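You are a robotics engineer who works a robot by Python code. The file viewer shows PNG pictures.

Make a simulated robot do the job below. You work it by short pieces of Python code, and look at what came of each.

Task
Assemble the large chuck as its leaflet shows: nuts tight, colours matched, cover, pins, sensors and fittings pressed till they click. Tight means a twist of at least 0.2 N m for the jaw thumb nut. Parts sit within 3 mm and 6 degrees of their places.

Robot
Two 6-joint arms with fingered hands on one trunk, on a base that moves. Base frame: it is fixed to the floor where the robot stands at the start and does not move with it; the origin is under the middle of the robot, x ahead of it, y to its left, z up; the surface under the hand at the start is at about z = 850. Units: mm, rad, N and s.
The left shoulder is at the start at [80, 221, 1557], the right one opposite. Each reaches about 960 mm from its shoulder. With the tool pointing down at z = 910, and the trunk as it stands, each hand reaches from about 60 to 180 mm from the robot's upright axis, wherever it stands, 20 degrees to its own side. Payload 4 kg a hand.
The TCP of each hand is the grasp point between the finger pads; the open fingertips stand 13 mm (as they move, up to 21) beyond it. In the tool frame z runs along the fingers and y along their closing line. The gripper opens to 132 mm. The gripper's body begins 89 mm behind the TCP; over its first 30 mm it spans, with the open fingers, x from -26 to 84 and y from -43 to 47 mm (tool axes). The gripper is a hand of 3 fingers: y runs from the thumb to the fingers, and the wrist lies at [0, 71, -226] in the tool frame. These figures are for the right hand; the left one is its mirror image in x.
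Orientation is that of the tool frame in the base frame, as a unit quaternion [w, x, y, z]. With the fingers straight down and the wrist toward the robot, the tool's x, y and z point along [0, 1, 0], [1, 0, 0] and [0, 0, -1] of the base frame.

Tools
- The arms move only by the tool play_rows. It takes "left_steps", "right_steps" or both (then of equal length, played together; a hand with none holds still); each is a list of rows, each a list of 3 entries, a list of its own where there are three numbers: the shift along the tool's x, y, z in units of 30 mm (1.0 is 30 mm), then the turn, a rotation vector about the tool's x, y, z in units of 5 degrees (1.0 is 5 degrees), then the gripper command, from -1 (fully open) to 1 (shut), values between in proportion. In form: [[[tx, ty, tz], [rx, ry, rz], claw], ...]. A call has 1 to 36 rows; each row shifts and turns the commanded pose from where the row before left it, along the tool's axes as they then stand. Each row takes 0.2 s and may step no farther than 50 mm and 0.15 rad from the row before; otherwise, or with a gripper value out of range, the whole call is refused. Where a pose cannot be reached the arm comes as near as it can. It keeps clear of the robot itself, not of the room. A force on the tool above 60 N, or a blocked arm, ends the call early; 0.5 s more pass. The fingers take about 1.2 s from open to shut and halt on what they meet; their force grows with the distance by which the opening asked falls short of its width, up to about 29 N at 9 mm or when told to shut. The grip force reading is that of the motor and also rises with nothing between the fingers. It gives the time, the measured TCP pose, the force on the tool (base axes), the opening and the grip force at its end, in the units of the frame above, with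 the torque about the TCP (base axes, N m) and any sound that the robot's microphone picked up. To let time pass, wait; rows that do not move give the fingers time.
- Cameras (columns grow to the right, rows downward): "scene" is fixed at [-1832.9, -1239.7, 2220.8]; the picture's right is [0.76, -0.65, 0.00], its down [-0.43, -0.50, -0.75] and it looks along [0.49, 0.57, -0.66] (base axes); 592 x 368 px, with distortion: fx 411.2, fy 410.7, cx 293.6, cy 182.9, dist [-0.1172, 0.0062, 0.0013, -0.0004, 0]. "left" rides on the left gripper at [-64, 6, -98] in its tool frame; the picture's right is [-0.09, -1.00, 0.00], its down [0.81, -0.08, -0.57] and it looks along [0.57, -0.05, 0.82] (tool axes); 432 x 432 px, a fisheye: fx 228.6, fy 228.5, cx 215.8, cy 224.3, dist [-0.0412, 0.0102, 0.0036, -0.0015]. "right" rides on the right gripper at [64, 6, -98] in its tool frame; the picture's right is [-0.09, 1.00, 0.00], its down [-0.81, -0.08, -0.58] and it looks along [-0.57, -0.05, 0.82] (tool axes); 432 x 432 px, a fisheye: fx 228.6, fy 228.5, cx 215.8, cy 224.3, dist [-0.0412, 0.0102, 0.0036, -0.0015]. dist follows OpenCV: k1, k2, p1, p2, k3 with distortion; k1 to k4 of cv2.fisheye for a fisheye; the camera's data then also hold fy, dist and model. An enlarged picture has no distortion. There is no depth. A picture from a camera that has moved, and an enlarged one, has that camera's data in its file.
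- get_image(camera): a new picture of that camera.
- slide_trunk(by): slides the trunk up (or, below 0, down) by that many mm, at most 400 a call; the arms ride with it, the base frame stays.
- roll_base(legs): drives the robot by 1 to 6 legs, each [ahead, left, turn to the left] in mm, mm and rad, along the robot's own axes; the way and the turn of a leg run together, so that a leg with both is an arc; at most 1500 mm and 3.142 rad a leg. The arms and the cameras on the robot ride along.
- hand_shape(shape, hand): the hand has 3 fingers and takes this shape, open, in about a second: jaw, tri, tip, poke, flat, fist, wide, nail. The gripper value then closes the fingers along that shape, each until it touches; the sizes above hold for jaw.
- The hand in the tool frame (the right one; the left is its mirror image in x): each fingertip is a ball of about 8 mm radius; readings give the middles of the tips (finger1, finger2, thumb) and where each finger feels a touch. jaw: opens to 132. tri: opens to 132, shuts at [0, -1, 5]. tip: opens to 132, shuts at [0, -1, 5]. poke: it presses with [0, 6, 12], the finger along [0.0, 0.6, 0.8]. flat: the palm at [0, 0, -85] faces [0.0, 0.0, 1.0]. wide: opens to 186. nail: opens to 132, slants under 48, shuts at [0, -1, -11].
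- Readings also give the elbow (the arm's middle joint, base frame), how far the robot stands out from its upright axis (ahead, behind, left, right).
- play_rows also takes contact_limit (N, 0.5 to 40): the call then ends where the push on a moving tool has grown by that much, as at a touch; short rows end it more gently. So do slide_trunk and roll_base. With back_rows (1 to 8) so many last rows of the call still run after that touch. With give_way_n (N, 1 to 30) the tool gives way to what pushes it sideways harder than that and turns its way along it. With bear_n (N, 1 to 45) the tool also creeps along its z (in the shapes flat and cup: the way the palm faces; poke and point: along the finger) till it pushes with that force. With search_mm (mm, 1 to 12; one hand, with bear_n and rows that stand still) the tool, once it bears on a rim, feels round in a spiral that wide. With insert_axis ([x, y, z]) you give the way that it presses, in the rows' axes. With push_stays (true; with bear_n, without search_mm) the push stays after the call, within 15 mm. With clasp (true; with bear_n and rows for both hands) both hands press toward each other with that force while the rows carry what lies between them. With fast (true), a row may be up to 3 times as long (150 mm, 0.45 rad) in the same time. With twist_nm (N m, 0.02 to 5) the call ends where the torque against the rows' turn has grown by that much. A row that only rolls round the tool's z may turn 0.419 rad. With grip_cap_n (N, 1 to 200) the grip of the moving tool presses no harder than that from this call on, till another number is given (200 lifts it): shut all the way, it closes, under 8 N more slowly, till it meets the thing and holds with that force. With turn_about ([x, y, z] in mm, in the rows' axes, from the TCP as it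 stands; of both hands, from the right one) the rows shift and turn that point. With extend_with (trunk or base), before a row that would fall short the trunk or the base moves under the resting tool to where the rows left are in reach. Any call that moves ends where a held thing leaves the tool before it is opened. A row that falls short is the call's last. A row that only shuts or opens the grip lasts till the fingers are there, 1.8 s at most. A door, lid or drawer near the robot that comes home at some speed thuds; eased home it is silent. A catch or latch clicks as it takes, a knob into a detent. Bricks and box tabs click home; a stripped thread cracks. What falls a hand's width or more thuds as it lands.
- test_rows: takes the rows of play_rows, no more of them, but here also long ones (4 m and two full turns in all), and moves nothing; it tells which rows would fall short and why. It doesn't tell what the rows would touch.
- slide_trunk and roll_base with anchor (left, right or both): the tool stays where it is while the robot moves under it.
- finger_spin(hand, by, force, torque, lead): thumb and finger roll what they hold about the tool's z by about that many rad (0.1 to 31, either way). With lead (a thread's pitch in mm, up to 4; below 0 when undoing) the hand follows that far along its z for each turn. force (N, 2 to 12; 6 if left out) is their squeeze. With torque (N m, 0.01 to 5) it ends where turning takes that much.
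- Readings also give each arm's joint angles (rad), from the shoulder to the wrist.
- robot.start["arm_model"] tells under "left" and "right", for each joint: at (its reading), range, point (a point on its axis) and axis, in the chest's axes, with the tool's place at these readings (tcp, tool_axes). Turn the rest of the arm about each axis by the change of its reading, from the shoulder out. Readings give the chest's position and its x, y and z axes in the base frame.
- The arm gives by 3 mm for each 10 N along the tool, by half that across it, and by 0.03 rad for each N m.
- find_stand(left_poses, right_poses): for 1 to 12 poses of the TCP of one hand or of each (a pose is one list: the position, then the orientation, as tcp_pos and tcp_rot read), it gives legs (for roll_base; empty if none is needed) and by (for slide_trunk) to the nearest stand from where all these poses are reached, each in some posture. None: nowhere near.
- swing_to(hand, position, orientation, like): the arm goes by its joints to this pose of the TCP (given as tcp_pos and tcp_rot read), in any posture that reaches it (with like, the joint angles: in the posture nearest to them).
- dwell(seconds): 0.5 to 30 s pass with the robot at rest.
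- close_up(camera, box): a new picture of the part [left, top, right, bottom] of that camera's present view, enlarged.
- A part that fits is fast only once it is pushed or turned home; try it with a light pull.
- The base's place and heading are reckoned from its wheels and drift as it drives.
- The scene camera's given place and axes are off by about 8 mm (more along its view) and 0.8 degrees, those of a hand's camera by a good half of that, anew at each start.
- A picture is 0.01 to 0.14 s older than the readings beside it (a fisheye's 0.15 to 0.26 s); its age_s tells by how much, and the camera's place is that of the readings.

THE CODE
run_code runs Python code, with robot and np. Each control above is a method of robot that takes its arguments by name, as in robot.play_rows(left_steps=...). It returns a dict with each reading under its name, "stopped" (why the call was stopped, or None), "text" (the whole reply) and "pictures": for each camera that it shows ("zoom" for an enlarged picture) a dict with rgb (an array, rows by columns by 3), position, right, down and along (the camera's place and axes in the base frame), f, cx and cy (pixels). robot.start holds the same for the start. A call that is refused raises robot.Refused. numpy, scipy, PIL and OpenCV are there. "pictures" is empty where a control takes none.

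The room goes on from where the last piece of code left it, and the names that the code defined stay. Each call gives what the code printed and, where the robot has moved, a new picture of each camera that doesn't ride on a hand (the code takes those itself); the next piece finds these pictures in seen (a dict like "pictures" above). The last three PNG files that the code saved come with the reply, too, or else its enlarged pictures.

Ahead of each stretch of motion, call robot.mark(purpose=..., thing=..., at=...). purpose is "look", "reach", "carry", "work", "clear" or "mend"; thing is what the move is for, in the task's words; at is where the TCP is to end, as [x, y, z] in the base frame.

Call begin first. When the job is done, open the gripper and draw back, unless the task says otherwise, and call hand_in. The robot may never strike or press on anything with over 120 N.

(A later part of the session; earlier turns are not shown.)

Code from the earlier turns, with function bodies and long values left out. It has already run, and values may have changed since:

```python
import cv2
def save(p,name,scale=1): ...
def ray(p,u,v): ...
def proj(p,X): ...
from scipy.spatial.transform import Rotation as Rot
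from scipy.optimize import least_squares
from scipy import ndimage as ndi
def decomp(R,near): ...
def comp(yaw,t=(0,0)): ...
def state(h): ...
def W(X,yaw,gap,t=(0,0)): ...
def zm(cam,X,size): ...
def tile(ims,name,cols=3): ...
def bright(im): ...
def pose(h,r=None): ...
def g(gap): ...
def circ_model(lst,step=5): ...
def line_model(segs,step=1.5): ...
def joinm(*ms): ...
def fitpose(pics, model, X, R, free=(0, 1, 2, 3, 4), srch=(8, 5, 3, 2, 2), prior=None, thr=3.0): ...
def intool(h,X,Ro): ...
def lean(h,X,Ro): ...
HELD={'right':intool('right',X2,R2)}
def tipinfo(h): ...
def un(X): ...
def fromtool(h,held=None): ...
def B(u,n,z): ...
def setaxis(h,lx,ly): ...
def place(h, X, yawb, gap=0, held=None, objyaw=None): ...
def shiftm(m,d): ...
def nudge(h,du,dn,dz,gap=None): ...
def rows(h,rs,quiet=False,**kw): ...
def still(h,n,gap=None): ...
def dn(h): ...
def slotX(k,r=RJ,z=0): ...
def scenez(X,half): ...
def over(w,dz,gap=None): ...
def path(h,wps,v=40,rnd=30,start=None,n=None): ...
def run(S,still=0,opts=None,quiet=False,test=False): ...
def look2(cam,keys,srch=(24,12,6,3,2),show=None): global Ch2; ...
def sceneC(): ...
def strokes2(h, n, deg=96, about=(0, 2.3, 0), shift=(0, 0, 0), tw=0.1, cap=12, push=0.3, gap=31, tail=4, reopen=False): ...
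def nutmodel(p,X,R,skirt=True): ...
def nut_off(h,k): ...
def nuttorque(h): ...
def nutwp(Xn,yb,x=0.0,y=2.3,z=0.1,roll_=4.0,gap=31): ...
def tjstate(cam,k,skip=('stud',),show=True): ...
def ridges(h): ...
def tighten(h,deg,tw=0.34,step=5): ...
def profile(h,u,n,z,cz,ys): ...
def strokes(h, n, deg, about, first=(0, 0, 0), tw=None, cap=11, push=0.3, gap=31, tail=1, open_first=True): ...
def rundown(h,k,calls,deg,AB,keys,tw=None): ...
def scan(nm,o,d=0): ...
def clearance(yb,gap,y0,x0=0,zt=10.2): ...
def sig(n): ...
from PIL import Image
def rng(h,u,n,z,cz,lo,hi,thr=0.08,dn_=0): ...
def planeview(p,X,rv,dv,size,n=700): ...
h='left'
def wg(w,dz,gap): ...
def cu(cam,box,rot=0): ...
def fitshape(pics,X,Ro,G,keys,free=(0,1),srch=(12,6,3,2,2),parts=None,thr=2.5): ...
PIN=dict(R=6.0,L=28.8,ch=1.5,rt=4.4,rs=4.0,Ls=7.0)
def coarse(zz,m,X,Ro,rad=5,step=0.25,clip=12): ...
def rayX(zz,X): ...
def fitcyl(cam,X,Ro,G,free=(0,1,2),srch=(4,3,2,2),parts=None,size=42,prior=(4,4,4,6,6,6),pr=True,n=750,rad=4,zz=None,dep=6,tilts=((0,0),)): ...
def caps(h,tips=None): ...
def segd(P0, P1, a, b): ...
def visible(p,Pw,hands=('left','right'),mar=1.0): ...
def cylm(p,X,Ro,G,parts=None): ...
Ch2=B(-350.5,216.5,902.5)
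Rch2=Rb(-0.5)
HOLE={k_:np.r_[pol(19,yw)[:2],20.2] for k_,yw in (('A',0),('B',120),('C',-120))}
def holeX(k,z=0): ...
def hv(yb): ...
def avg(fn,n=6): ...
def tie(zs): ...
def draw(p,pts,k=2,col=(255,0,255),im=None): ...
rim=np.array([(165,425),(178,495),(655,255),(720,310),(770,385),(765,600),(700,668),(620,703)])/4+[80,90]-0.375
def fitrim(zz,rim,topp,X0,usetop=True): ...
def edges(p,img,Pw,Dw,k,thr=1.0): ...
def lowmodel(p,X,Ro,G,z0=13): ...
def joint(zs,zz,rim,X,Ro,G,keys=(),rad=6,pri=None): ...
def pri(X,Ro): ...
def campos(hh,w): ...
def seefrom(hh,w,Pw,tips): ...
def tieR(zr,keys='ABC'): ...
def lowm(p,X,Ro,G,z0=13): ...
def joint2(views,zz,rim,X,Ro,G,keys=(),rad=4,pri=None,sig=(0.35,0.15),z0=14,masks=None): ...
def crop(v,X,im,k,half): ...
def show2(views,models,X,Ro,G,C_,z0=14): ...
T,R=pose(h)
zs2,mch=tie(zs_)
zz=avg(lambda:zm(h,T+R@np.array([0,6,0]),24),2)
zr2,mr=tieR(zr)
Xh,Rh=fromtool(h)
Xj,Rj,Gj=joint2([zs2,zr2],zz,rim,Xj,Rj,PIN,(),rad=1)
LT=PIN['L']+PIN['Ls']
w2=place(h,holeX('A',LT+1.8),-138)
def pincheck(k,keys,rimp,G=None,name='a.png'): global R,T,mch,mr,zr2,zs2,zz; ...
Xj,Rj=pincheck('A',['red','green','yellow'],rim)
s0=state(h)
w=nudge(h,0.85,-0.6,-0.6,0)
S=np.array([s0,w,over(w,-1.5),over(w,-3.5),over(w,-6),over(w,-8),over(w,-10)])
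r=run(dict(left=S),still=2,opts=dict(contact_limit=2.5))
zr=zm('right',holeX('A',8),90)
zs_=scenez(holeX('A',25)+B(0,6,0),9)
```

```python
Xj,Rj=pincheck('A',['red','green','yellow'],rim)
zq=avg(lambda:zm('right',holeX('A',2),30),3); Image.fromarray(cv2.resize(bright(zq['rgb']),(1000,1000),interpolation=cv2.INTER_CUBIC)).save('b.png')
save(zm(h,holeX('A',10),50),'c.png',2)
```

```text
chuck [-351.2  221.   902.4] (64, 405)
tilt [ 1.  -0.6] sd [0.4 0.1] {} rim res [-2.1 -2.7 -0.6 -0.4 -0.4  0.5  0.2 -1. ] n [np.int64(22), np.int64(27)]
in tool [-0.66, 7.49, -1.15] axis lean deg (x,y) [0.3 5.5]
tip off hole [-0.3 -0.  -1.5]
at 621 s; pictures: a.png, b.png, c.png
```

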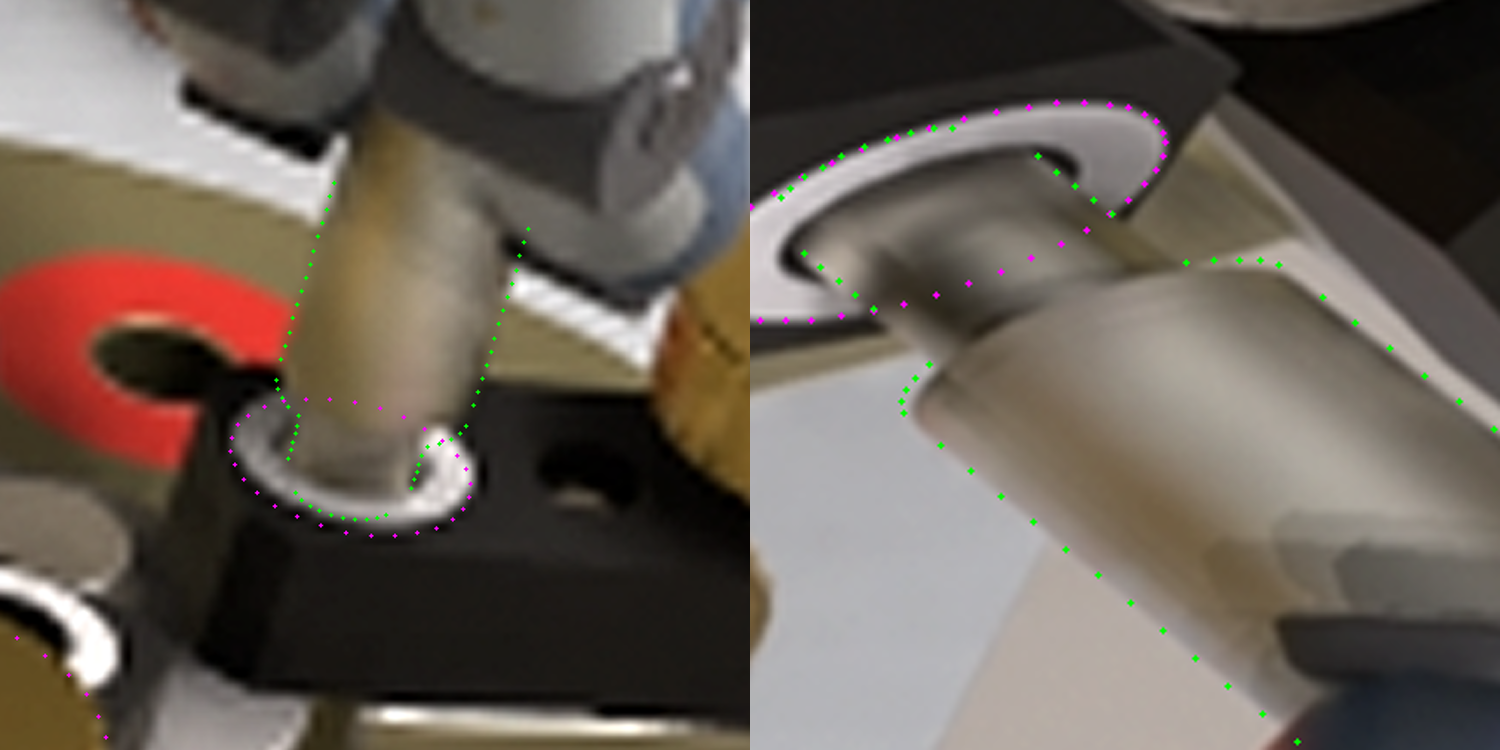

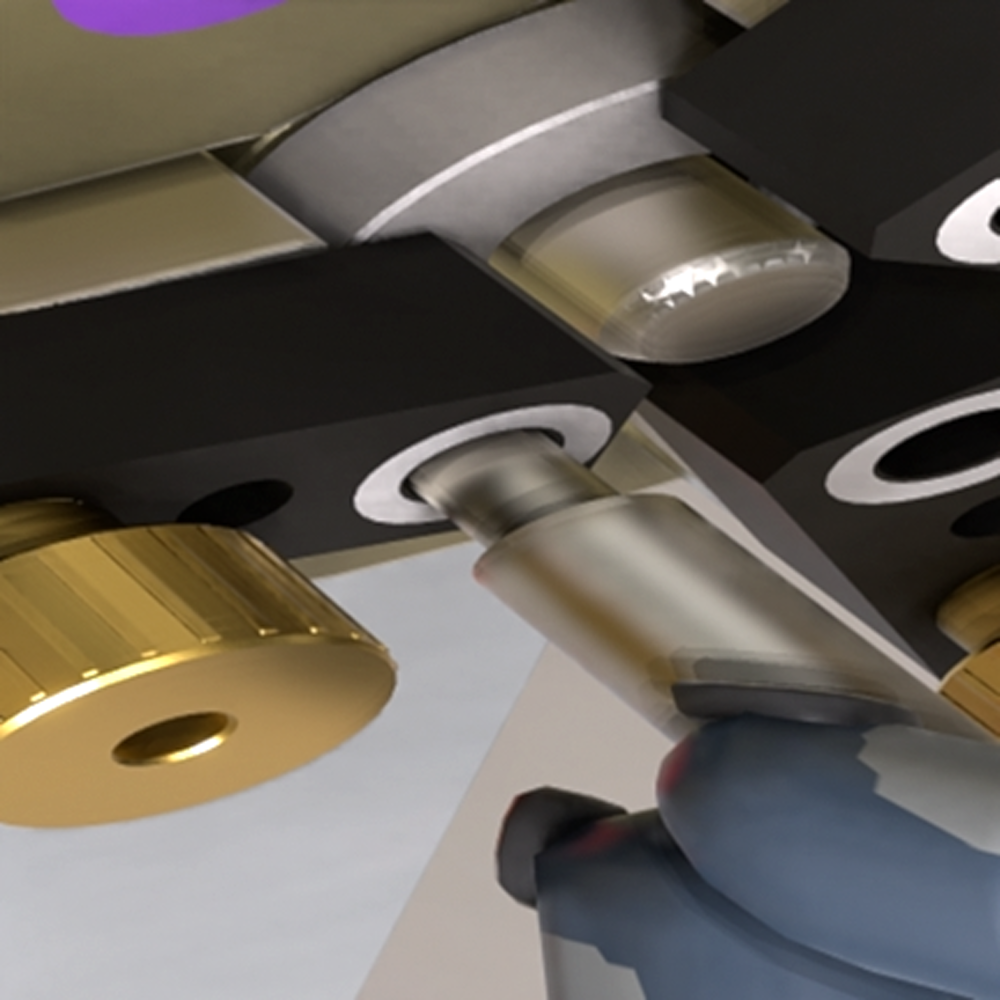

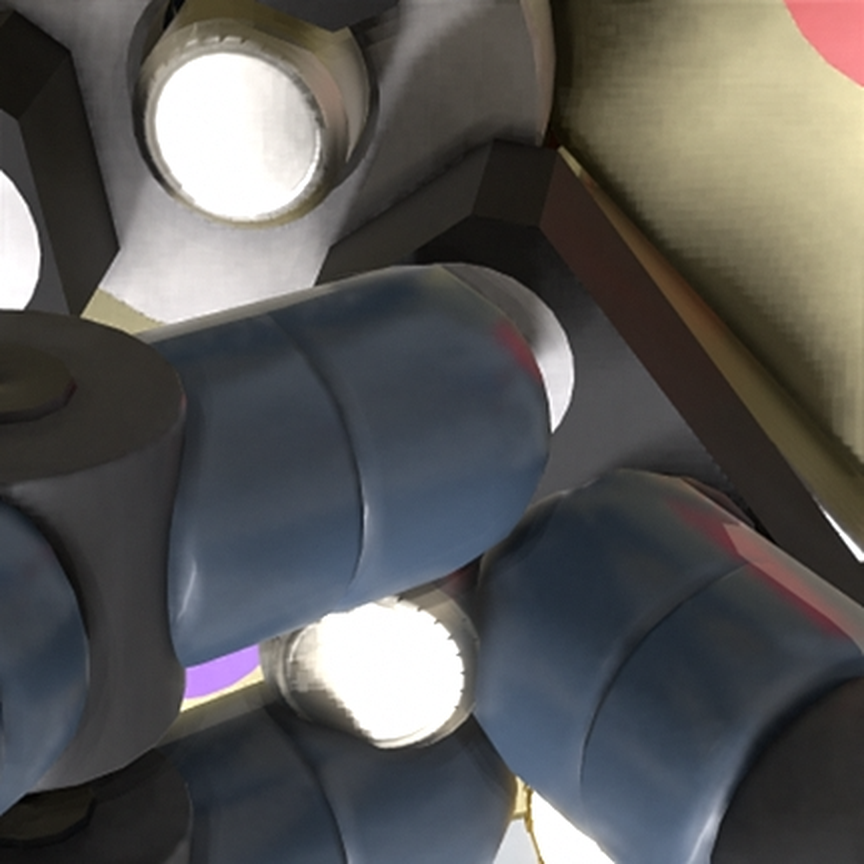

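```python
robot.mark(purpose='work',thing='steel pin',at=[float(x) for x in holeX('A',28)])
s0=state(h); s0[6]=0
S=np.array([s0]+[over(s0,-d) for d in (1.5,3,4.5,6,7.5)])
r=run(dict(left=S),still=3,opts=dict(contact_limit=10)); print(r.get('heard'),'went down %.1f'%(s0[2]-state(h)[2])); tipinfo(h)
zq=zm('right',holeX('A',8),30); Image.fromarray(cv2.resize(bright(zq['rgb']),(1000,1000),interpolation=cv2.INTER_CUBIC)).save('b.png')
save(zm(h,holeX('A',15),50),'c.png',2)
```

```text
t 622.7 stopped: None
  left unz [-344.7  245.8  950.1] yawb -138.0 tilt [-1.7  5.6] F [0.3 0.3 5.4] M [0.04, 0.03, 0.03] gap 0.1 gf 4.0
     tips [[-12.3, 4.4, 4.4], [12.6, 4.9, 5.0], [-0.3, -6.3, 2.4]] touch [[-6.2, 7.0, 3.6], [5.9, 6.7, 0.7], [-0.8, 1.5, 4.1]]
     miss left [-0.3 -0.3  2.2] [ 0.1 -0.1 -0. ]
None went down 5.3
centres z [945.8 945.9 947. ]
  touch 0 [ -40.8 -416.2  947. ] dist 6.7 down -10 deg
  touch 1 [ -39.8 -428.2  950.2] dist 8.2 down -32 deg
  touch 2 [ -35.2 -421.4  946.1] dist 8.0 down 7 deg
at 623 s; pictures: scene, b.png, c.png
```

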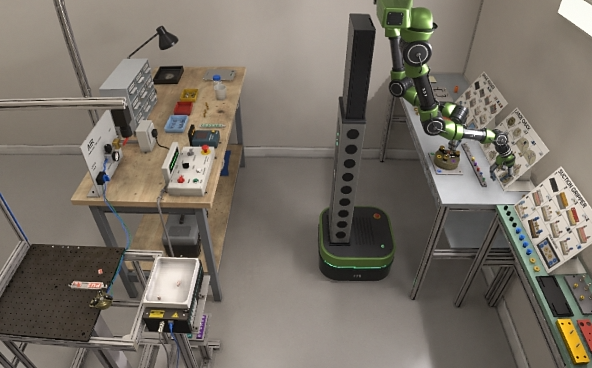

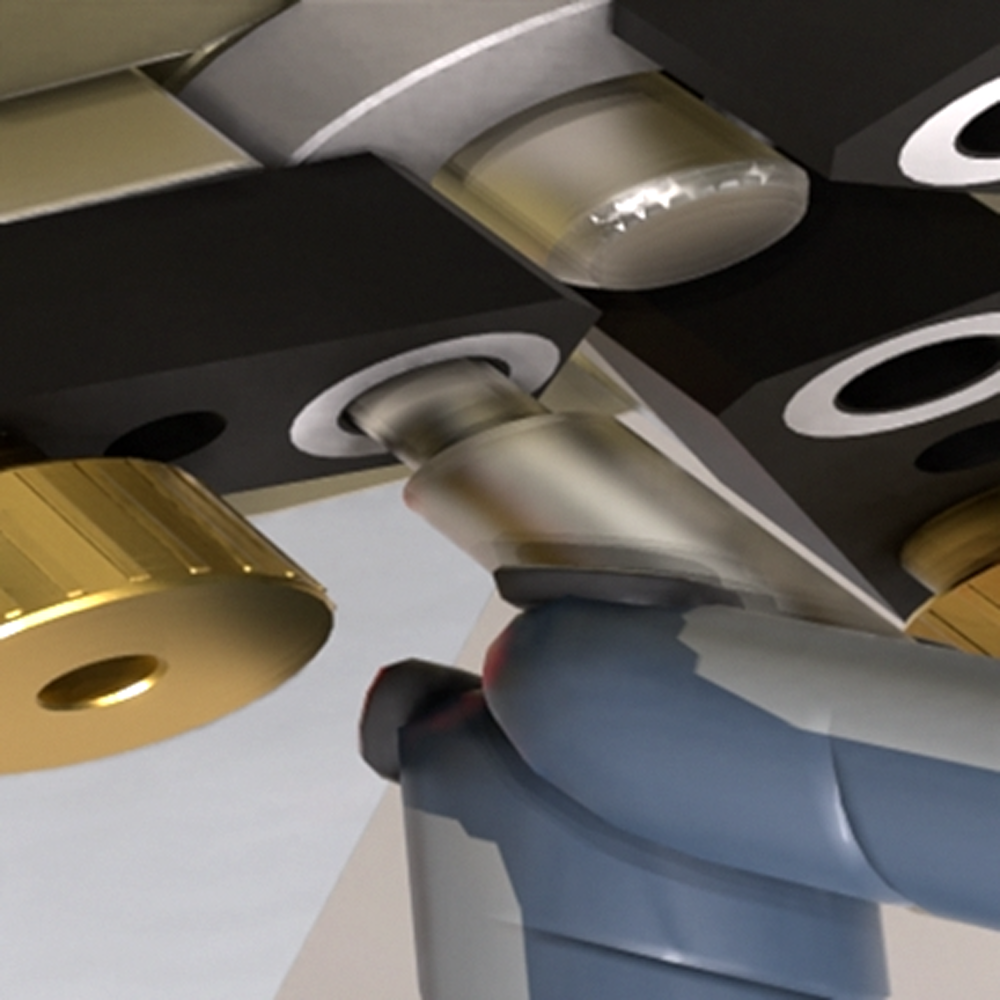

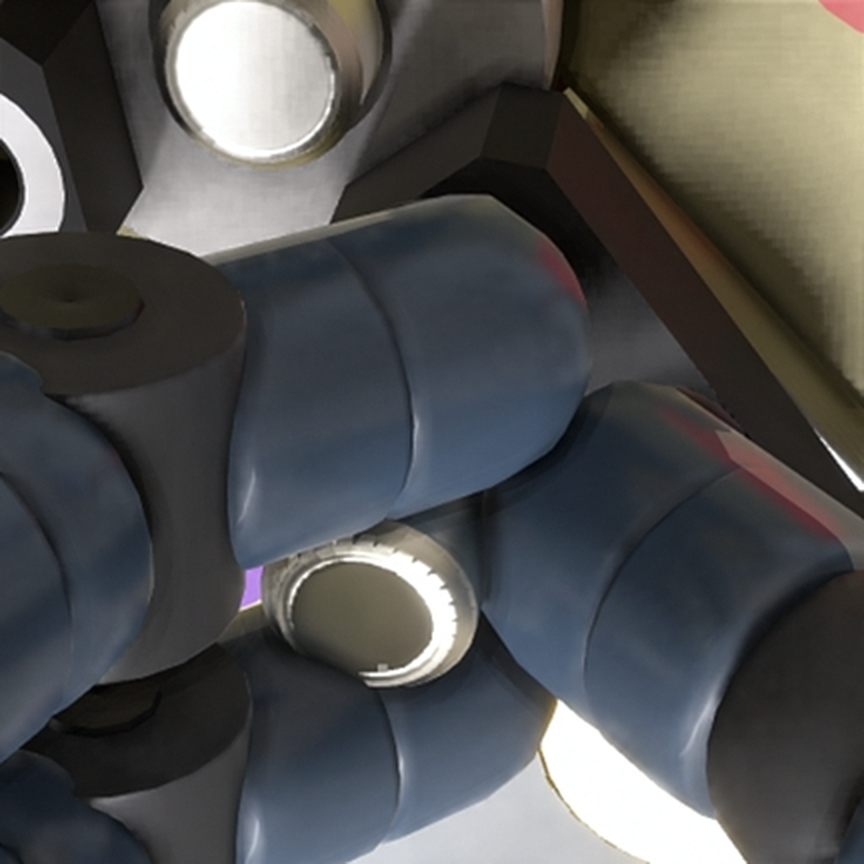

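```python
def rimfit(X,Ro,G,cam='left',free=(0,1,2),parts=('rim',),rad=2.5,dep=3):
    zz=zm(cam,X,24); X,Ro,im,_=fitcyl(cam,X,Ro,G,free=free,parts=parts,zz=zz,rad=rad,dep=dep); return X,Ro,im,zz
look2(h,['red','green','yellow']); T,R=pose(h)
Xtop=holeX('A',LT-2)
X1,_,im,zz=rimfit(Xtop,np.eye(3),PIN); print('top off hole',un(X1-holeX('A')),'in tool',intool(h,X1,np.eye(3))[0])
def rview(k,G,X0,Ro=np.eye(3),z0=20,free=(0,1,2,3,4)):
    zr=avg(lambda:zm('right',holeX(k,8),90),2); zr2,mr=tieR(zr,[q for q in 'ABC' if q not in DONE]or 'ABC'); return zr2,mr
DONE=[]
zr2,mr=rview('A',PIN,X1)
def sidefit(v,X,Ro,G,k,z0=19):
    # tilt across the view and height of the shoulder, with the stem in the hole
    H0=holeX(k); d=H0-v['position']; d[2]=0; d/=np.linalg.norm(d); best=None
    c=-d; al=np.degrees(np.arctan2(c[1],c[0])); e=np.cross([0,0,1.],d)
    m=joinm(circ_model([(G['R'],0,(al-80,al+81))],6),line_model([(s*e*G['R']+[0,0,0.7],s*e*G['R']+[0,0,G['L']-z0]) for s in (-1,1)],0.5))
    img=ndi.gaussian_filter(bright(v['rgb']).astype(np.float32),(1.0,1.0,0)); gx=cv2.Sobel(img,cv2.CV_32F,1,0)/8; gy=cv2.Sobel(img,cv2.CV_32F,0,1)/8
    for tl in np.arange(-16,16.1,0.5):
        Rr=Rot.from_rotvec(d*np.radians(tl)).as_matrix()
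        for hh in np.arange(-0.6,9,0.1):
          for off in (-0.4,0,0.4):
            X_=H0+Rr[:,2]*hh+e*off; P=X_+m[0]@Rr.T; uv=proj(v,P); t=proj(v,P+0.05*m[1]@Rr.T)-uv; t/=np.linalg.norm(t,axis=1,keepdims=True); q=uv.astype(np.float32)[None]
            s=np.sqrt(np.minimum(np.linalg.norm(cv2.remap(gx,q[...,0],q[...,1],1)[0]*-t[:,1:2]+cv2.remap(gy,q[...,0],q[...,1],1)[0]*t[:,0:1],axis=1),12)).mean()
            if best is None or s>best[0]: best=(s,tl,hh,off,P,Rr)
    print('shoulder above seat %.1f, tilt across view'%best[2],np.degrees(un(best[5][:,2]))[:2],'off',best[3]); vb=dict(v); vb['rgb']=bright(v['rgb'])
    return crop(v,H0+[0,0,8],draw(vb,best[4],3,(0,255,0)),3,40)
im2=sidefit(zr2,X1,np.eye(3),PIN,'A')
tile([im,im2],'a.png',2)
```

```text
chuck [-351.   219.8  902.1] (57, 405)
cyl [-351.   239.9  954.7] tilt [0. 0.] (12, 25)
top off hole [-2.1  0.5 32.4] in tool [ 0.8  9.1 -3.7]
shoulder above seat -0.2, tilt across view [-3.3 -6.1] off 0.4
at 623 s; pictures: a.png
```

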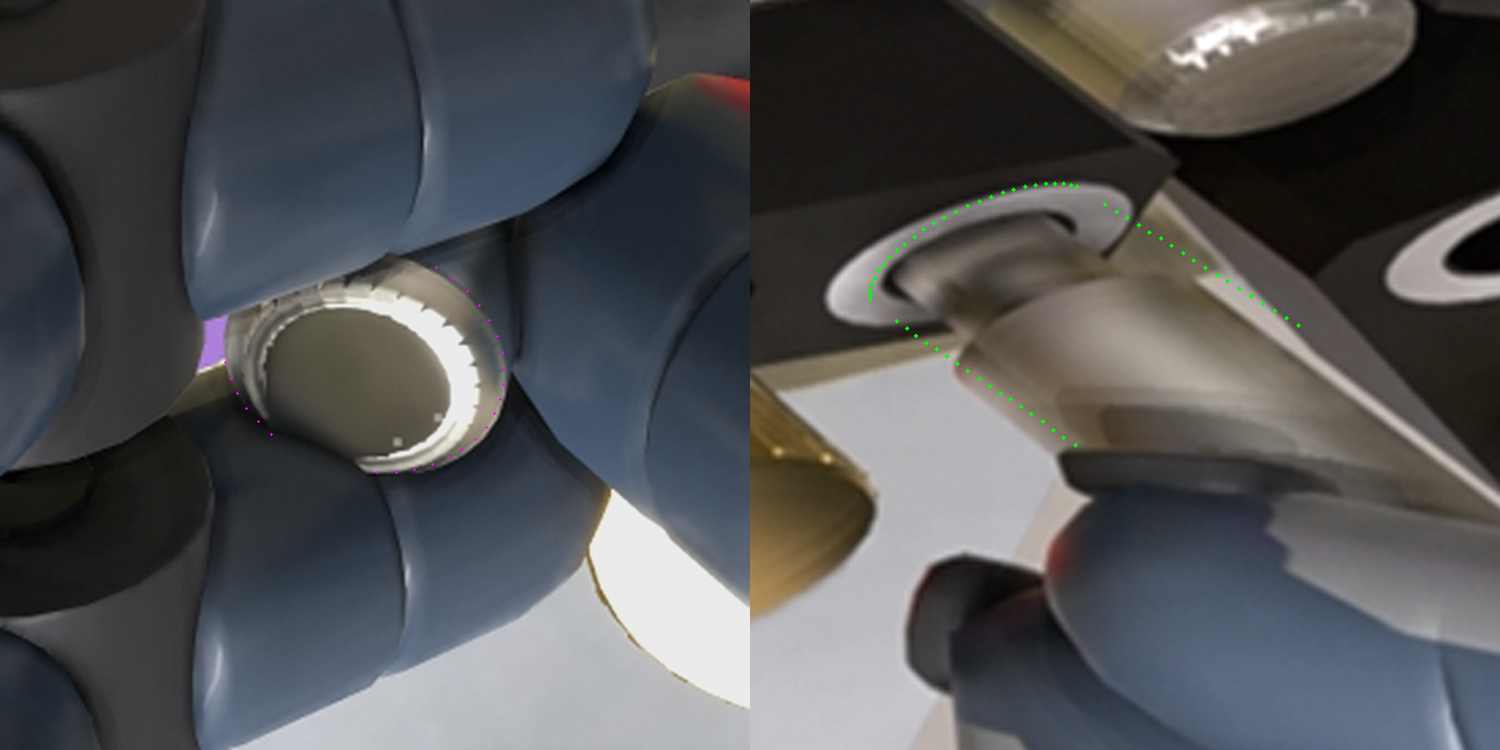

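```python
v=np.array(dn(h))/30
r=rows(h,[[(v*0.8).tolist(),[0,0,0],g(0)],[(v*0.8).tolist(),[0,0,0],g(4)]]+still(h,3,4)); print(r.get('heard')); tipinfo(h)
look2(h,['red','green','yellow'])
X1,_,im,zz=rimfit(X1,np.eye(3),PIN,rad=4); print('top off hole',un(X1-holeX('A')),'in tool',intool(h,X1,np.eye(3))[0])
zq=zm('right',holeX('A',8),30)
tile([im,cv2.resize(bright(zq['rgb']),(750,750),interpolation=cv2.INTER_CUBIC)],'a.png',2)
```

```text
t 624.2 stopped: None
  left unz [-345.5  245.8  946.8] yawb -138.0 tilt [-1.5  5.6] F [0.9 0.3 3.5] M [0.04, 0.0, -0.04] gap 4.1 gf 0.0
     tips [[-11.7, 9.7, 4.9], [12.7, 10.2, 4.7], [-0.6, -11.2, 4.0]] touch [[-5.6, 12.2, 5.1], [6.3, 12.7, 2.1], None]
None
centres z [942.7 943.5 941.7]
  touch 0 [ -46.7 -417.6  942.8] dist 6.6 down -2 deg
  touch 1 [ -46.4 -429.4  946.1] dist 7.3 down -21 deg
chuck [-351.6  219.3  901.3] (59, 405)
cyl [-354.7  241.   949.9] tilt [0. 0.] (11, 34)
top off hole [-5.1  2.  28.4] in tool [ 3.7  9.9 -2. ]
at 624 s; pictures: scene, a.png
```

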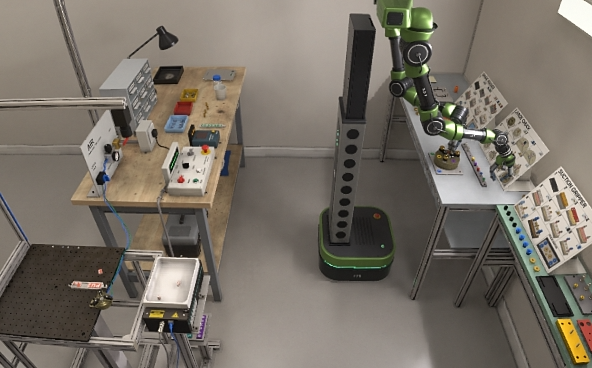

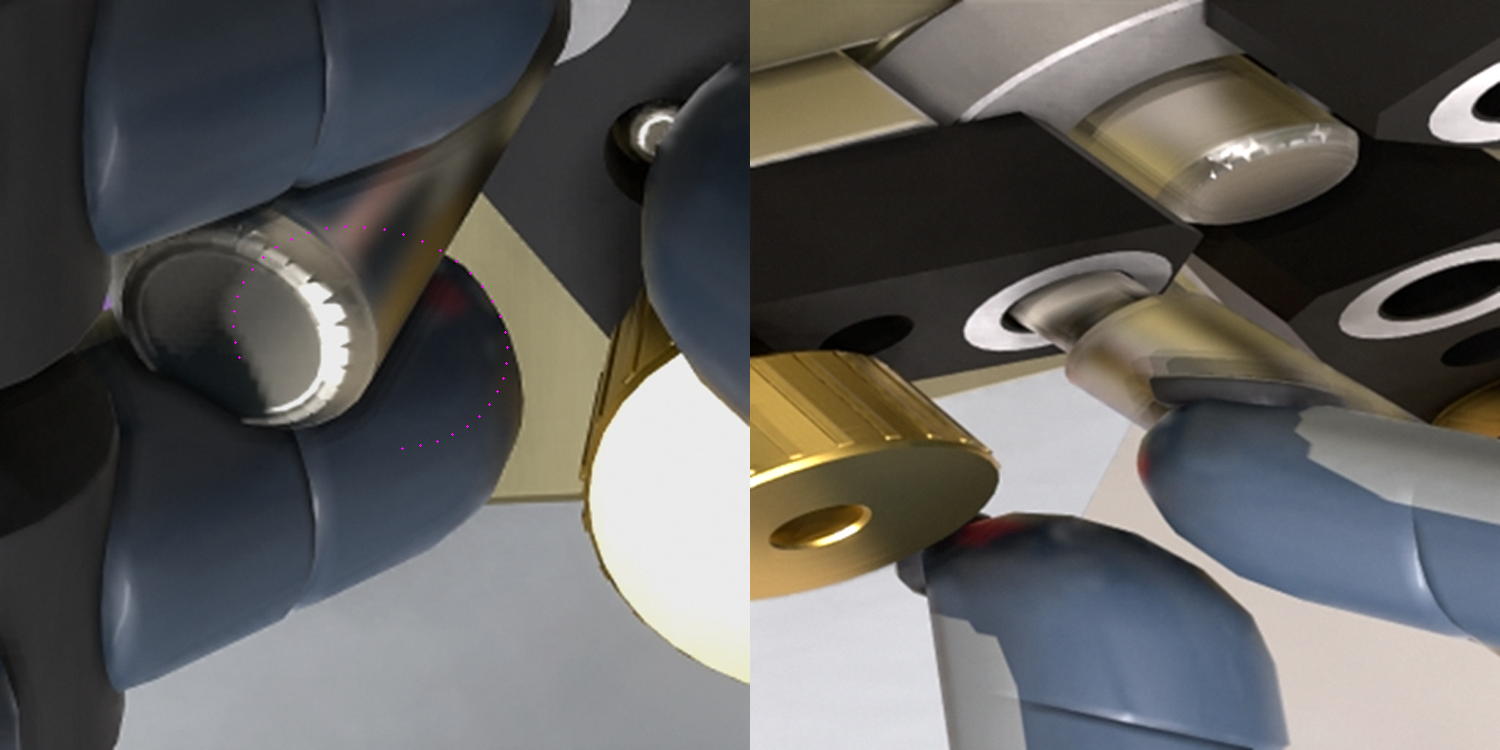

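```python
T,R=pose(h)
yv=hv(-138); tl=np.radians(14); Ro0=Rot.from_rotvec(np.cross([0,0,1.],yv)*tl).as_matrix(); X0=holeX('A',-1.5)+Ro0[:,2]*LT
X1,R1,im,zz=fitcyl(h,X0,Ro0,PIN,free=range(5),rad=3,dep=3,tilts=[(a,b) for a in (-4,0,4) for b in (-4,0,4)],parts=('rim','side','bot'),size=46)
HELD[h]=lean(h,X1,R1); print('tip off hole',un(X1-R1[:,2]*LT-holeX('A')))
Image.fromarray(im).save('a.png')
```

```text
cyl [-355.1  234.6  954.4] tilt [-9.  -5.7] (38, 51)
in tool [-0.17, 15.33, -6.12] axis lean deg (x,y) [ 4.2 15.8]
tip off hole [ 0.2 -0.7 -2.5]
at 624 s; pictures: a.png
```

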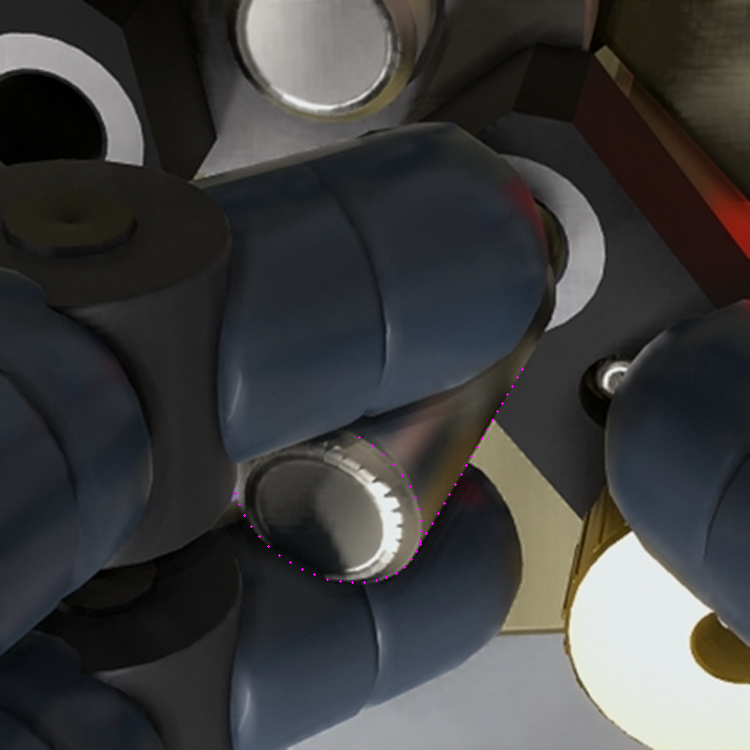

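```python
XR3=B(-286.3,382,890.3-PIN['L'])
robot.mark(purpose='mend',thing='steel pin',at=[float(x) for x in XR3+[0,0,24]])
s0=state(h); w=s0.copy(); w[:3]+=-yv*2.8+[0,0,0.8]
S=np.array([s0,w,over(w,2),over(w,6),over(w,11)])
r=run(dict(left=S),still=3); tipinfo(h)
look2(h,['red','green','yellow']); T,R=pose(h)
HELD[h]=(np.array([0,14.2,-6.2]),HELD[h][1]); setaxis(h,2,10); Xh,Rh=fromtool(h)
X1,R1,im,zz=fitcyl(h,Xh,Rh,PIN,free=range(5),rad=2,dep=1.5,tilts=[(a,b) for a in (-4,0,4) for b in (-4,0,4)],parts=('rim','side','bot'),size=46); lean(h,X1,R1)
def rimpts(X,Ro,G,cam='left'):
    zz=zm(cam,X,24); img=ndi.gaussian_filter(bright(zz['rgb']).astype(np.float32),(0.8,0.8,0)); P,D=cylm(zz,X,Ro,G,('rim',)); ok,e,nr=edges(zz,img,X+P@Ro.T,D@Ro.T,3,2.0); return zz,e[ok][::2]
zz,rim=rimpts(X1,R1,PIN)
zs_=avg(lambda:scenez(holeX('A',25)+B(0,6,0),9),4); zs2,mch=tie(zs_)
zr=avg(lambda:zm('right',holeX('A',14),90),3); zr2,mr=tieR(zr)
Xj,Rj,Gj=joint2([zs2,zr2],zz,rim,X1,R1,PIN,(),rad=3,z0=19); HELD[h]=lean(h,Xj,Rj); print('tip in tool',R.T@(Xj-Rj[:,2]*LT-T))
tile(show2([zs2,zr2],[mch,mr],Xj,Rj,Gj,holeX('A',14),19)+[im],'a.png',2)
```

```text
t 625.9 stopped: None
  left unz [-343.8  247.1  956.3] yawb -138.0 tilt [-1.6  5.6] F [ 0.3  1.1 -2.1] M [-0.02, -0.02, 0.0] gap 3.4 gf 0.1
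     tips [[-11.7, 9.7, 4.9], [12.4, 9.8, 6.6], [-0.6, -11.2, 4.0]] touch [[-6.0, 12.8, 3.7], [5.9, 11.2, 4.0], None]
     miss left [-0.2 -0.7 -2.3] [ 0. -0.  0.]
centres z [952.1 951.  951.2]
  touch 0 [ -45.  -416.8  953.7] dist 6.6 down -14 deg
  touch 1 [ -43.  -428.6  953.6] dist 7.1 down -21 deg
chuck [-351.7  219.5  901.4] (74, 405)
cyl [-352.2  235.4  963.4] tilt [-6.3 -6.6] (40, 46)
in tool [-1.47, 14.94, -5.67] axis lean deg (x,y) [ 1.6 14.6]
tilt [-0.6 -8. ] sd [0.4 0.2] {} rim res [-0.7 -1.9 -4.  -1.6 -4.1 -4.1  0.1 -0.1] n [np.int64(17), np.int64(15)]
in tool [-0.99, 14.91, -4.8] axis lean deg (x,y) [-3.5 11.9]
tip in tool [ 1.2  7.4 30.5]
at 626 s; pictures: scene, a.png
```

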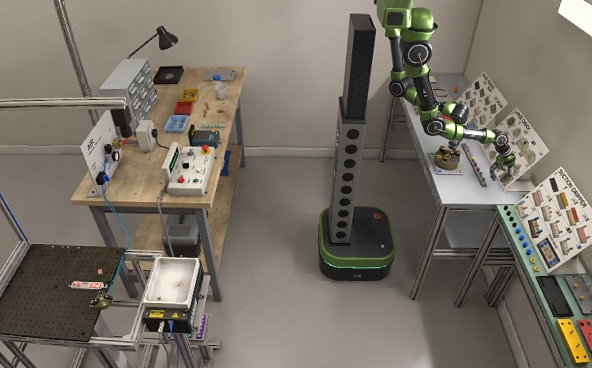

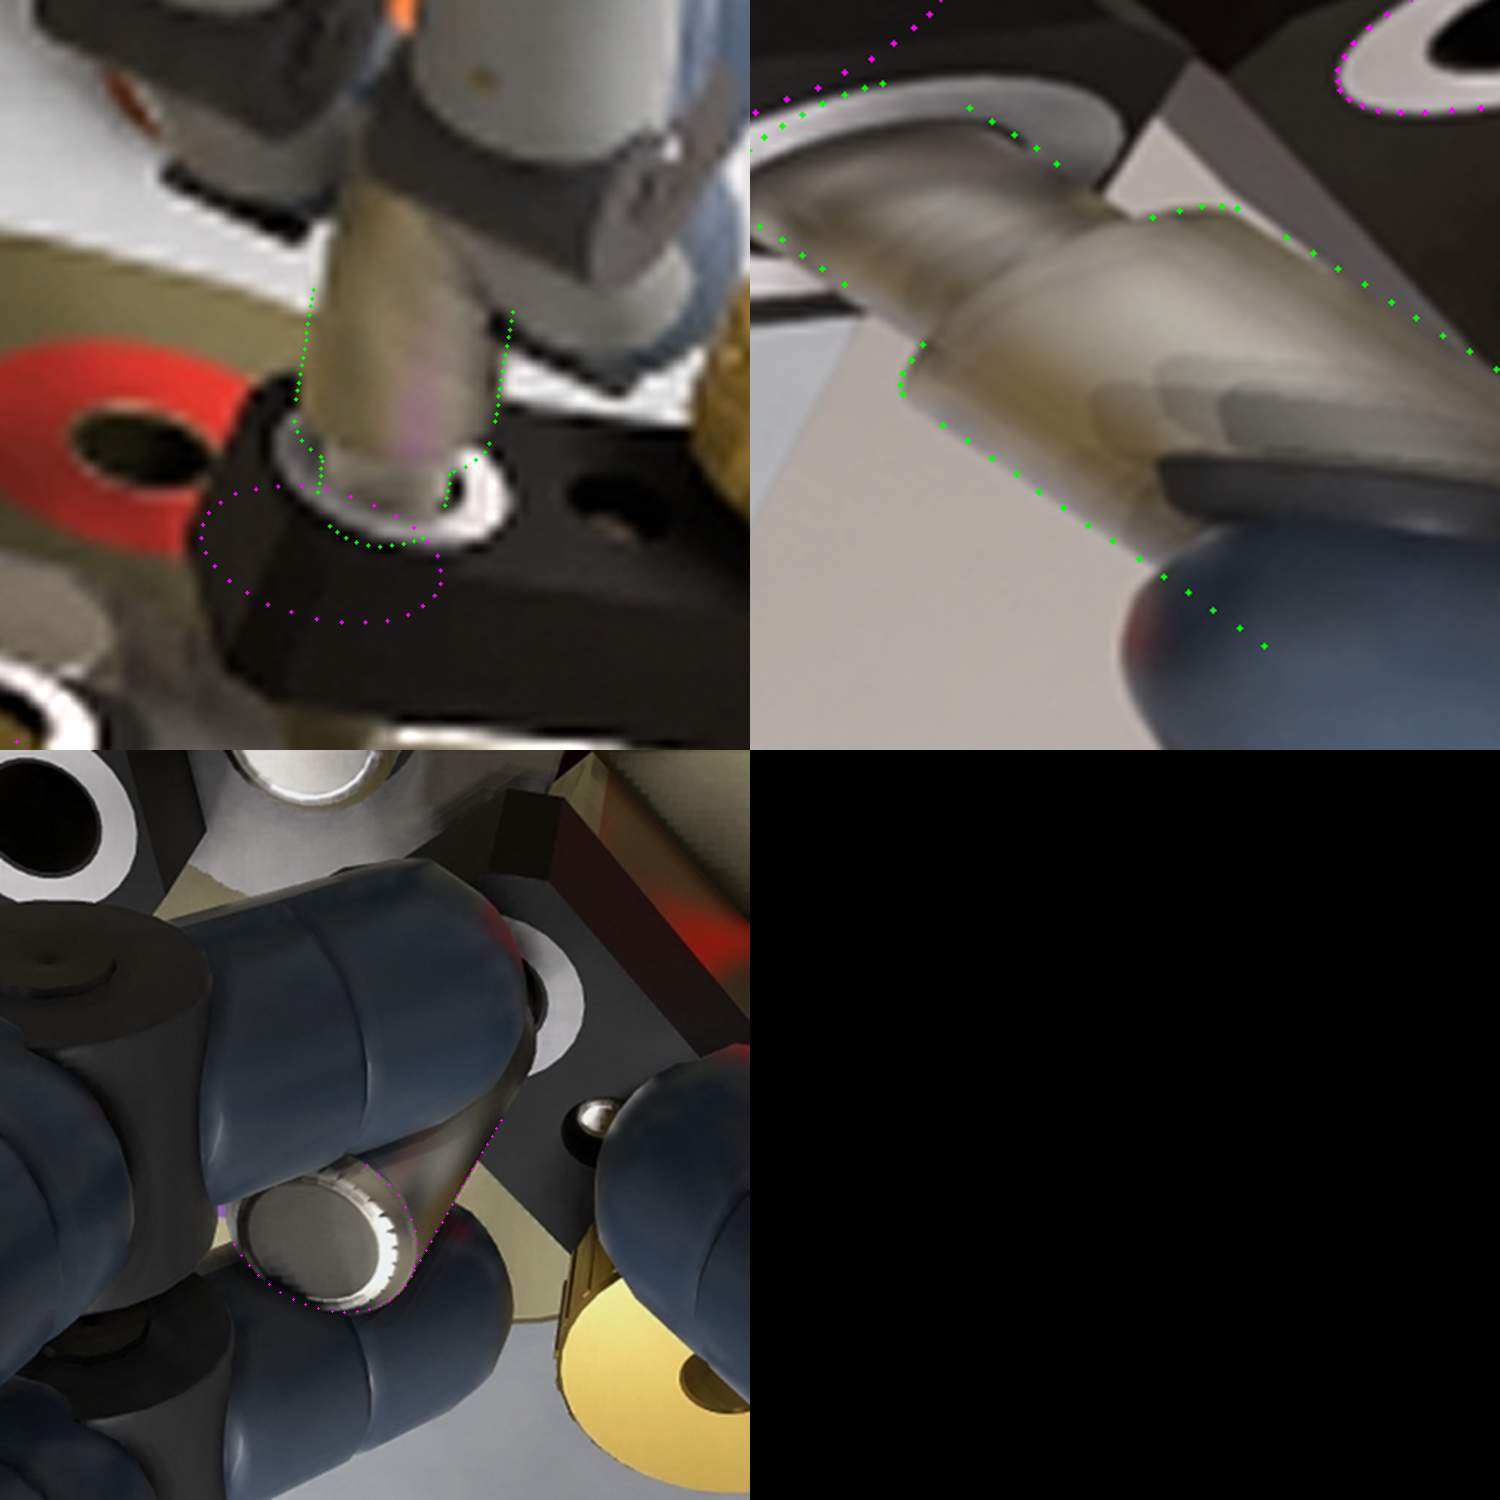

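```python
zr=zm('right',slotX('A',45,12),110); zs_=scenez(holeX('A',5)+B(0,20,0),11)
Image.fromarray(cv2.resize(bright(zr['rgb']),(900,900),interpolation=cv2.INTER_CUBIC)).save('a.png'); save(zs_,'b.png',2)
```

```text
at 626 s; pictures: a.png, b.png
```

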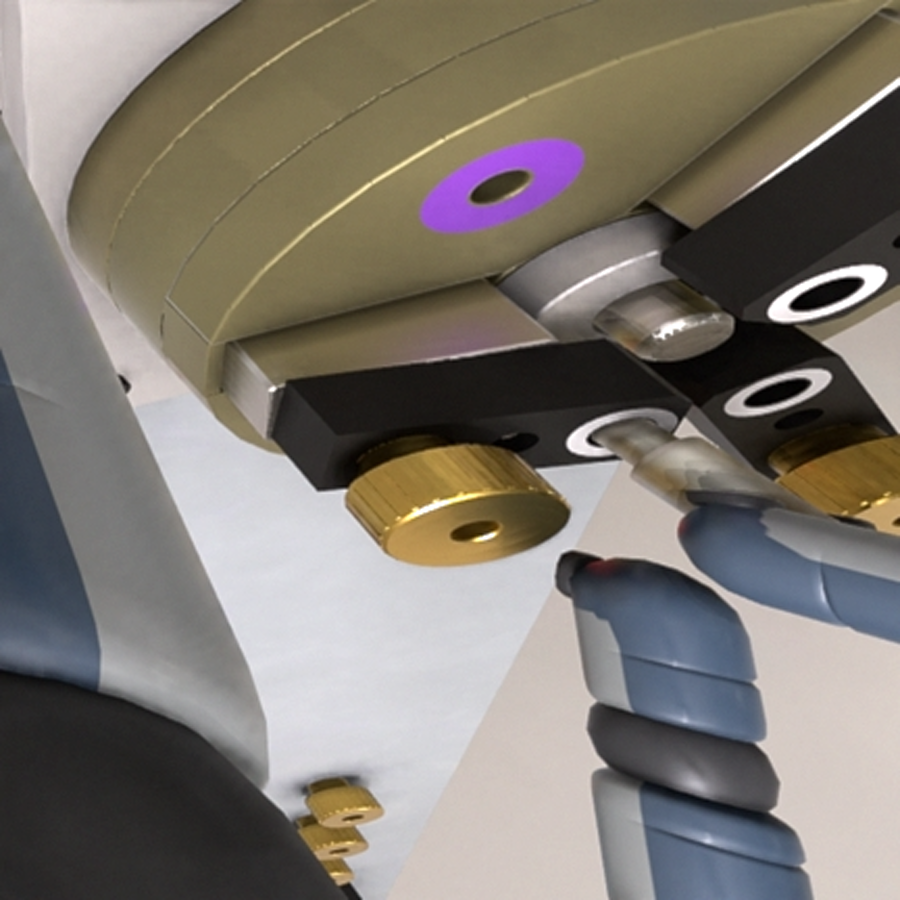

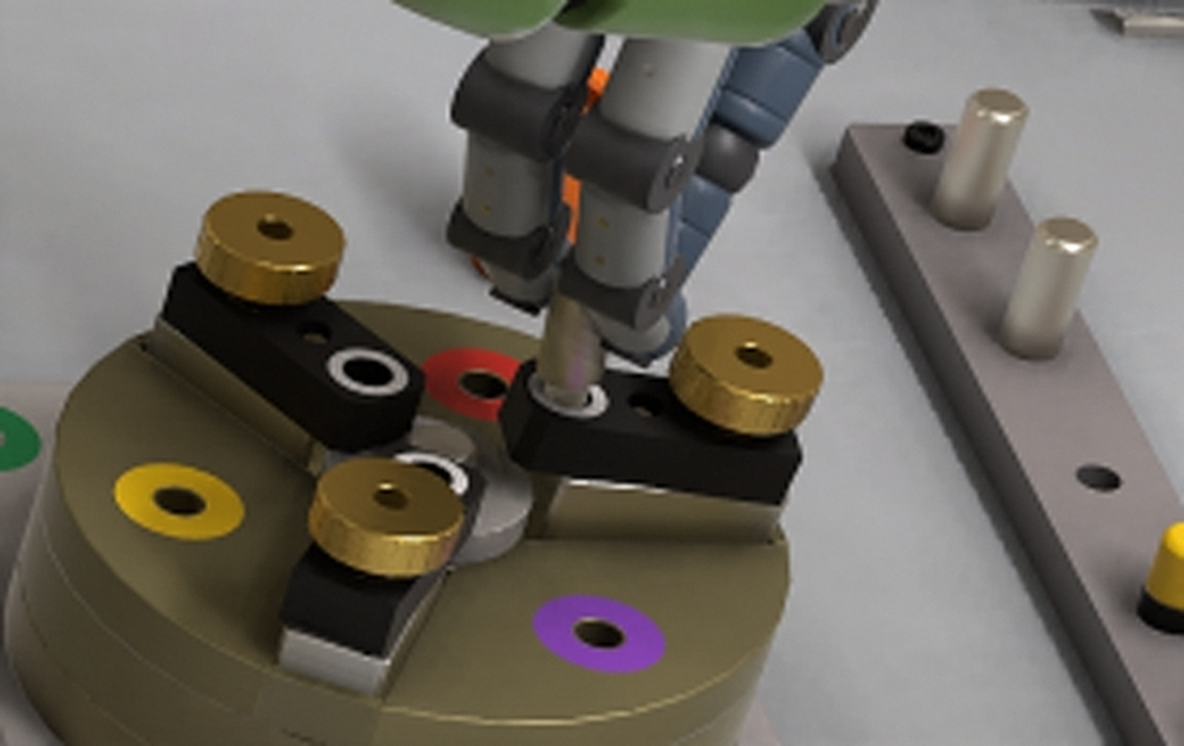

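```python
robot.mark(purpose='mend',thing='steel pin',at=[float(x) for x in holeX('A',24)])
s0=state(h); T,R=pose(h)
pad=T+R@np.array([0,12.4,4.5]); print('pad off hole',un(pad-holeX('A')))
w=s0.copy(); w[:3]+=yv*0.5
S=np.array([s0,over(w,-3),over(w,-6),over(w,-8.5),over(w,-10.3)])
r=run(dict(left=S),still=3); print(r.get('heard')); tipinfo(h)
look2(h,['red','green','yellow']); T,R=pose(h); pad=T+R@np.array([0,12.4,4.5]); print('pad off hole',un(pad-holeX('A')))
Xh,Rh=fromtool(h)
X1,R1,im,zz=fitcyl(h,Xh,Rh,PIN,free=range(5),rad=2,dep=1.5,tilts=[(a,b) for a in (-4,0,4) for b in (-4,0,4)],parts=('rim','side','bot'),size=46); lean(h,X1,R1); print('top off hole',un(X1-holeX('A')))
zr=avg(lambda:zm('right',holeX('A',8),90),2); zr2,mr=tieR(zr,'BC'); vb=dict(zr2); vb['rgb']=bright(zr2['rgb'])
mr=joinm(*[shiftm(circ_model([(7.43,0)],8),HOLE[k_]) for k_ in 'ABC'])
tile([im,cv2.resize(draw(vb,Ch2+mr[0]@Rch2.T,2),(750,750))],'a.png',2)
```

```text
pad off hole [-2.8 -1.4 31.4]
t 627.4 stopped: None
  left unz [-343.3  247.4  949.1] yawb -138.0 tilt [-1.6  5.7] F [ 0.2 -0.7  3.4] M [-0.03, 0.06, -0.01] gap 3.6 gf 0.0
     tips [[-11.7, 9.7, 4.9], [12.3, 9.8, 5.1], [-0.6, -11.2, 4.0]] touch [[-6.4, 12.1, 4.4], [6.4, 11.9, 2.6], None]
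     miss left [0.8 0.7 3.1] [-0.1 -0.   0.1]
None
centres z [944.9 945.3 944. ]
  touch 0 [ -43.8 -416.2  945.8] dist 5.8 down -9 deg
  touch 1 [ -43.  -428.9  947.9] dist 6.7 down -22 deg
chuck [-351.2  220.7  901.4] (54, 405)
pad off hole [-2.7 -2.4 24.2]
cyl [-353.7  237.1  954.2] tilt [-3.8 -5.4] (37, 45)
in tool [0.92, 15.02, -3.61] axis lean deg (x,y) [ 0.6 12.2]
top off hole [-4.4 -3.2 32.6]
at 627 s; pictures: scene, a.png
```

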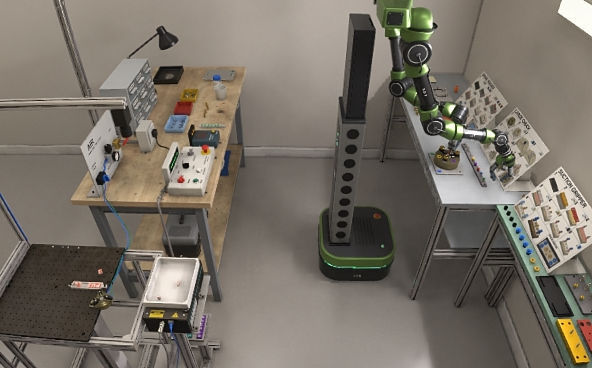

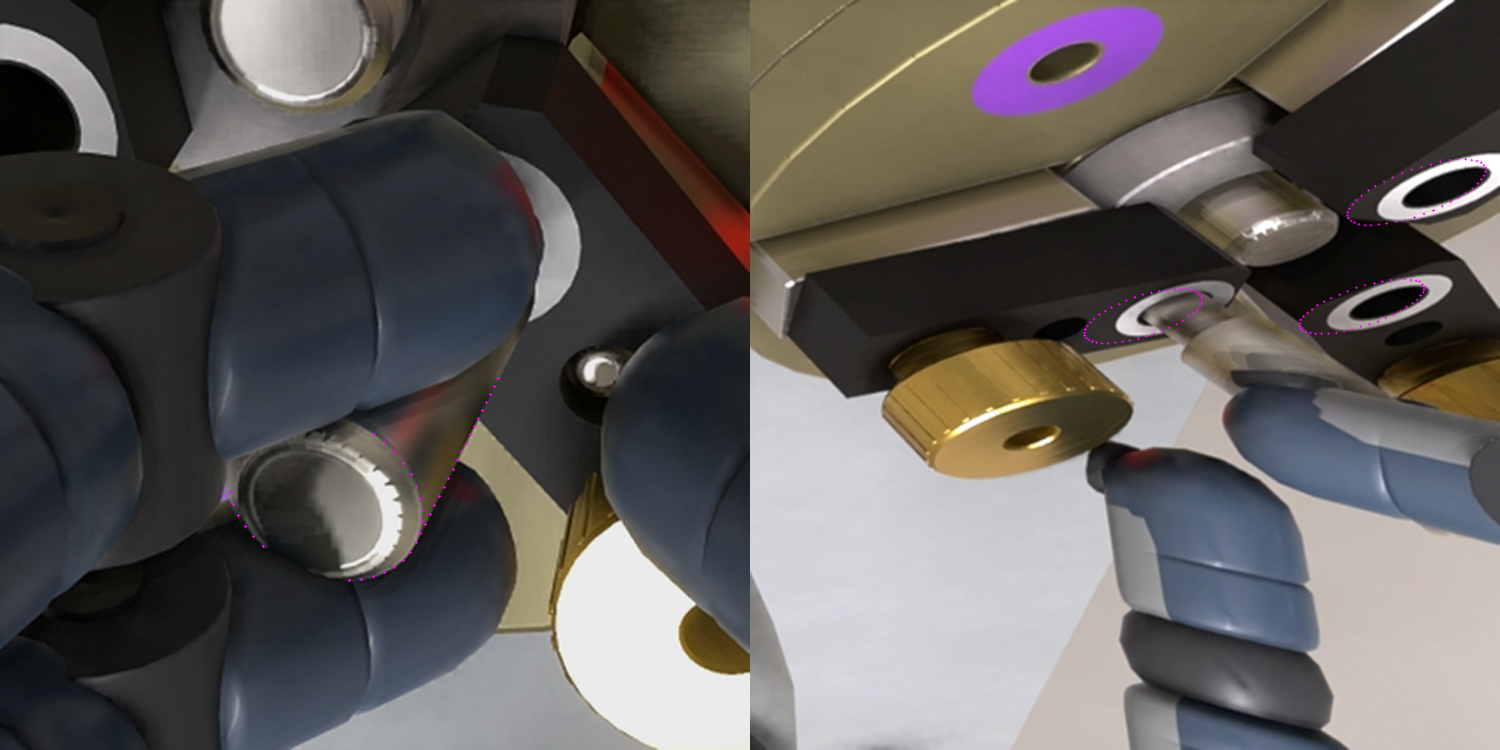

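```python
robot.mark(purpose='work',thing='steel pin',at=[float(x) for x in holeX('A',20)])
def rocked(w,C,th,ph,dz):
    Q=Rot.from_rotvec(np.cross([0,0,1.],hv(ph))*np.radians(th)).as_matrix(); Rw=Q@comp(w[3],w[4:6]); y,t=decomp(Rw,w[3])
    return W(C+Q@(w[:3]-C)-[0,0,dz],y,w[6],t)
s0=state(h); w=s0.copy(); w[:3]+=B(2.8,2.4,-1.4)
C=holeX('A',-1.8)
N_=16; ws=[rocked(w,C,6.0,42+45*i,0.4+1.7*i/8) for i in range(N_+1)]
S=np.array([s0,(s0+w)/2,w]+ws+[over(w,-0.4-1.7*N_/8-0.5)])
run(dict(left=S,right=np.array([state('right')]*len(S))),still=2,test=True)
r=run(dict(left=S),still=2,opts=dict(contact_limit=8)); print(r.get('heard')); tipinfo(h)
look2(h,['red','green','yellow']); T,R=pose(h); pad=T+R@np.array([0,12.4,4.5]); print('pad off hole',un(pad-holeX('A')))
zq=zm('right',holeX('A',8),30)
tile([cv2.resize(bright(zm(h,holeX('A',20),46)['rgb']),(750,750)),cv2.resize(bright(zq['rgb']),(750,750),interpolation=cv2.INTER_CUBIC)],'a.png',2)
```

```text
22 every row is in reach
left fingertips at the last pose, as now bent (base frame): [[-38.0, -409.0, 938.0], [-37.0, -433.0, 939.0], [-16.0, -421.0, 937.0]]
right fingertips at the last pose, as now bent (base frame): [[-64.0, -695.0, 928.0], [-42.0, -684.0, 928.0], [-36.0, -723.0, 929.0]]
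arm distance [165, 166, 168, 187, 195, 187, 169, 149, 141, 148, 167, 187, 195, 187, 169, 149, 141, 148, 167, 187, 168, 168, 168]
left [0.52, 0.53, 0.53, 0.55, 0.6, 0.61, 0.58, 0.52, 0.48, 0.47, 0.5, 0.55, 0.6, 0.62, 0.58, 0.52, 0.48, 0.47, 0.5, 0.56, 0.54, 0.54, 0.54]
right [0.37, 0.37, 0.37, 0.37, 0.37, 0.37, 0.37, 0.37, 0.37, 0.37, 0.37, 0.37, 0.37, 0.37, 0.37, 0.37, 0.37, 0.37, 0.37, 0.37, 0.37, 0.37, 0.37]
t 632.1 stopped: None
  left unz [-341.3  249.8  942.2] yawb -137.9 tilt [-1.8  5.5] F [0.6 0.4 3.4] M [-0.03, 0.06, -0.03] gap 3.6 gf 0.0
     tips [[-11.7, 9.7, 4.9], [12.2, 10.5, 5.8], [-0.6, -11.2, 4.0]] touch [[-5.5, 12.6, 3.5], [6.4, 12.0, 3.2], None]
     miss left [-0.8  0.  -1.2] [ 0.1 -0.2 -0.2]
None
centres z [938.  937.8 937.1]
  touch 0 [ -41.1 -417.1  939.8] dist 7.0 down -15 deg
  touch 1 [ -40.  -428.9  940.4] dist 6.5 down -23 deg
chuck [-351.3  220.3  900.2] (67, 405)
pad off hole [-0.6  0.5 18.6]
at 632 s; pictures: scene, a.png
```

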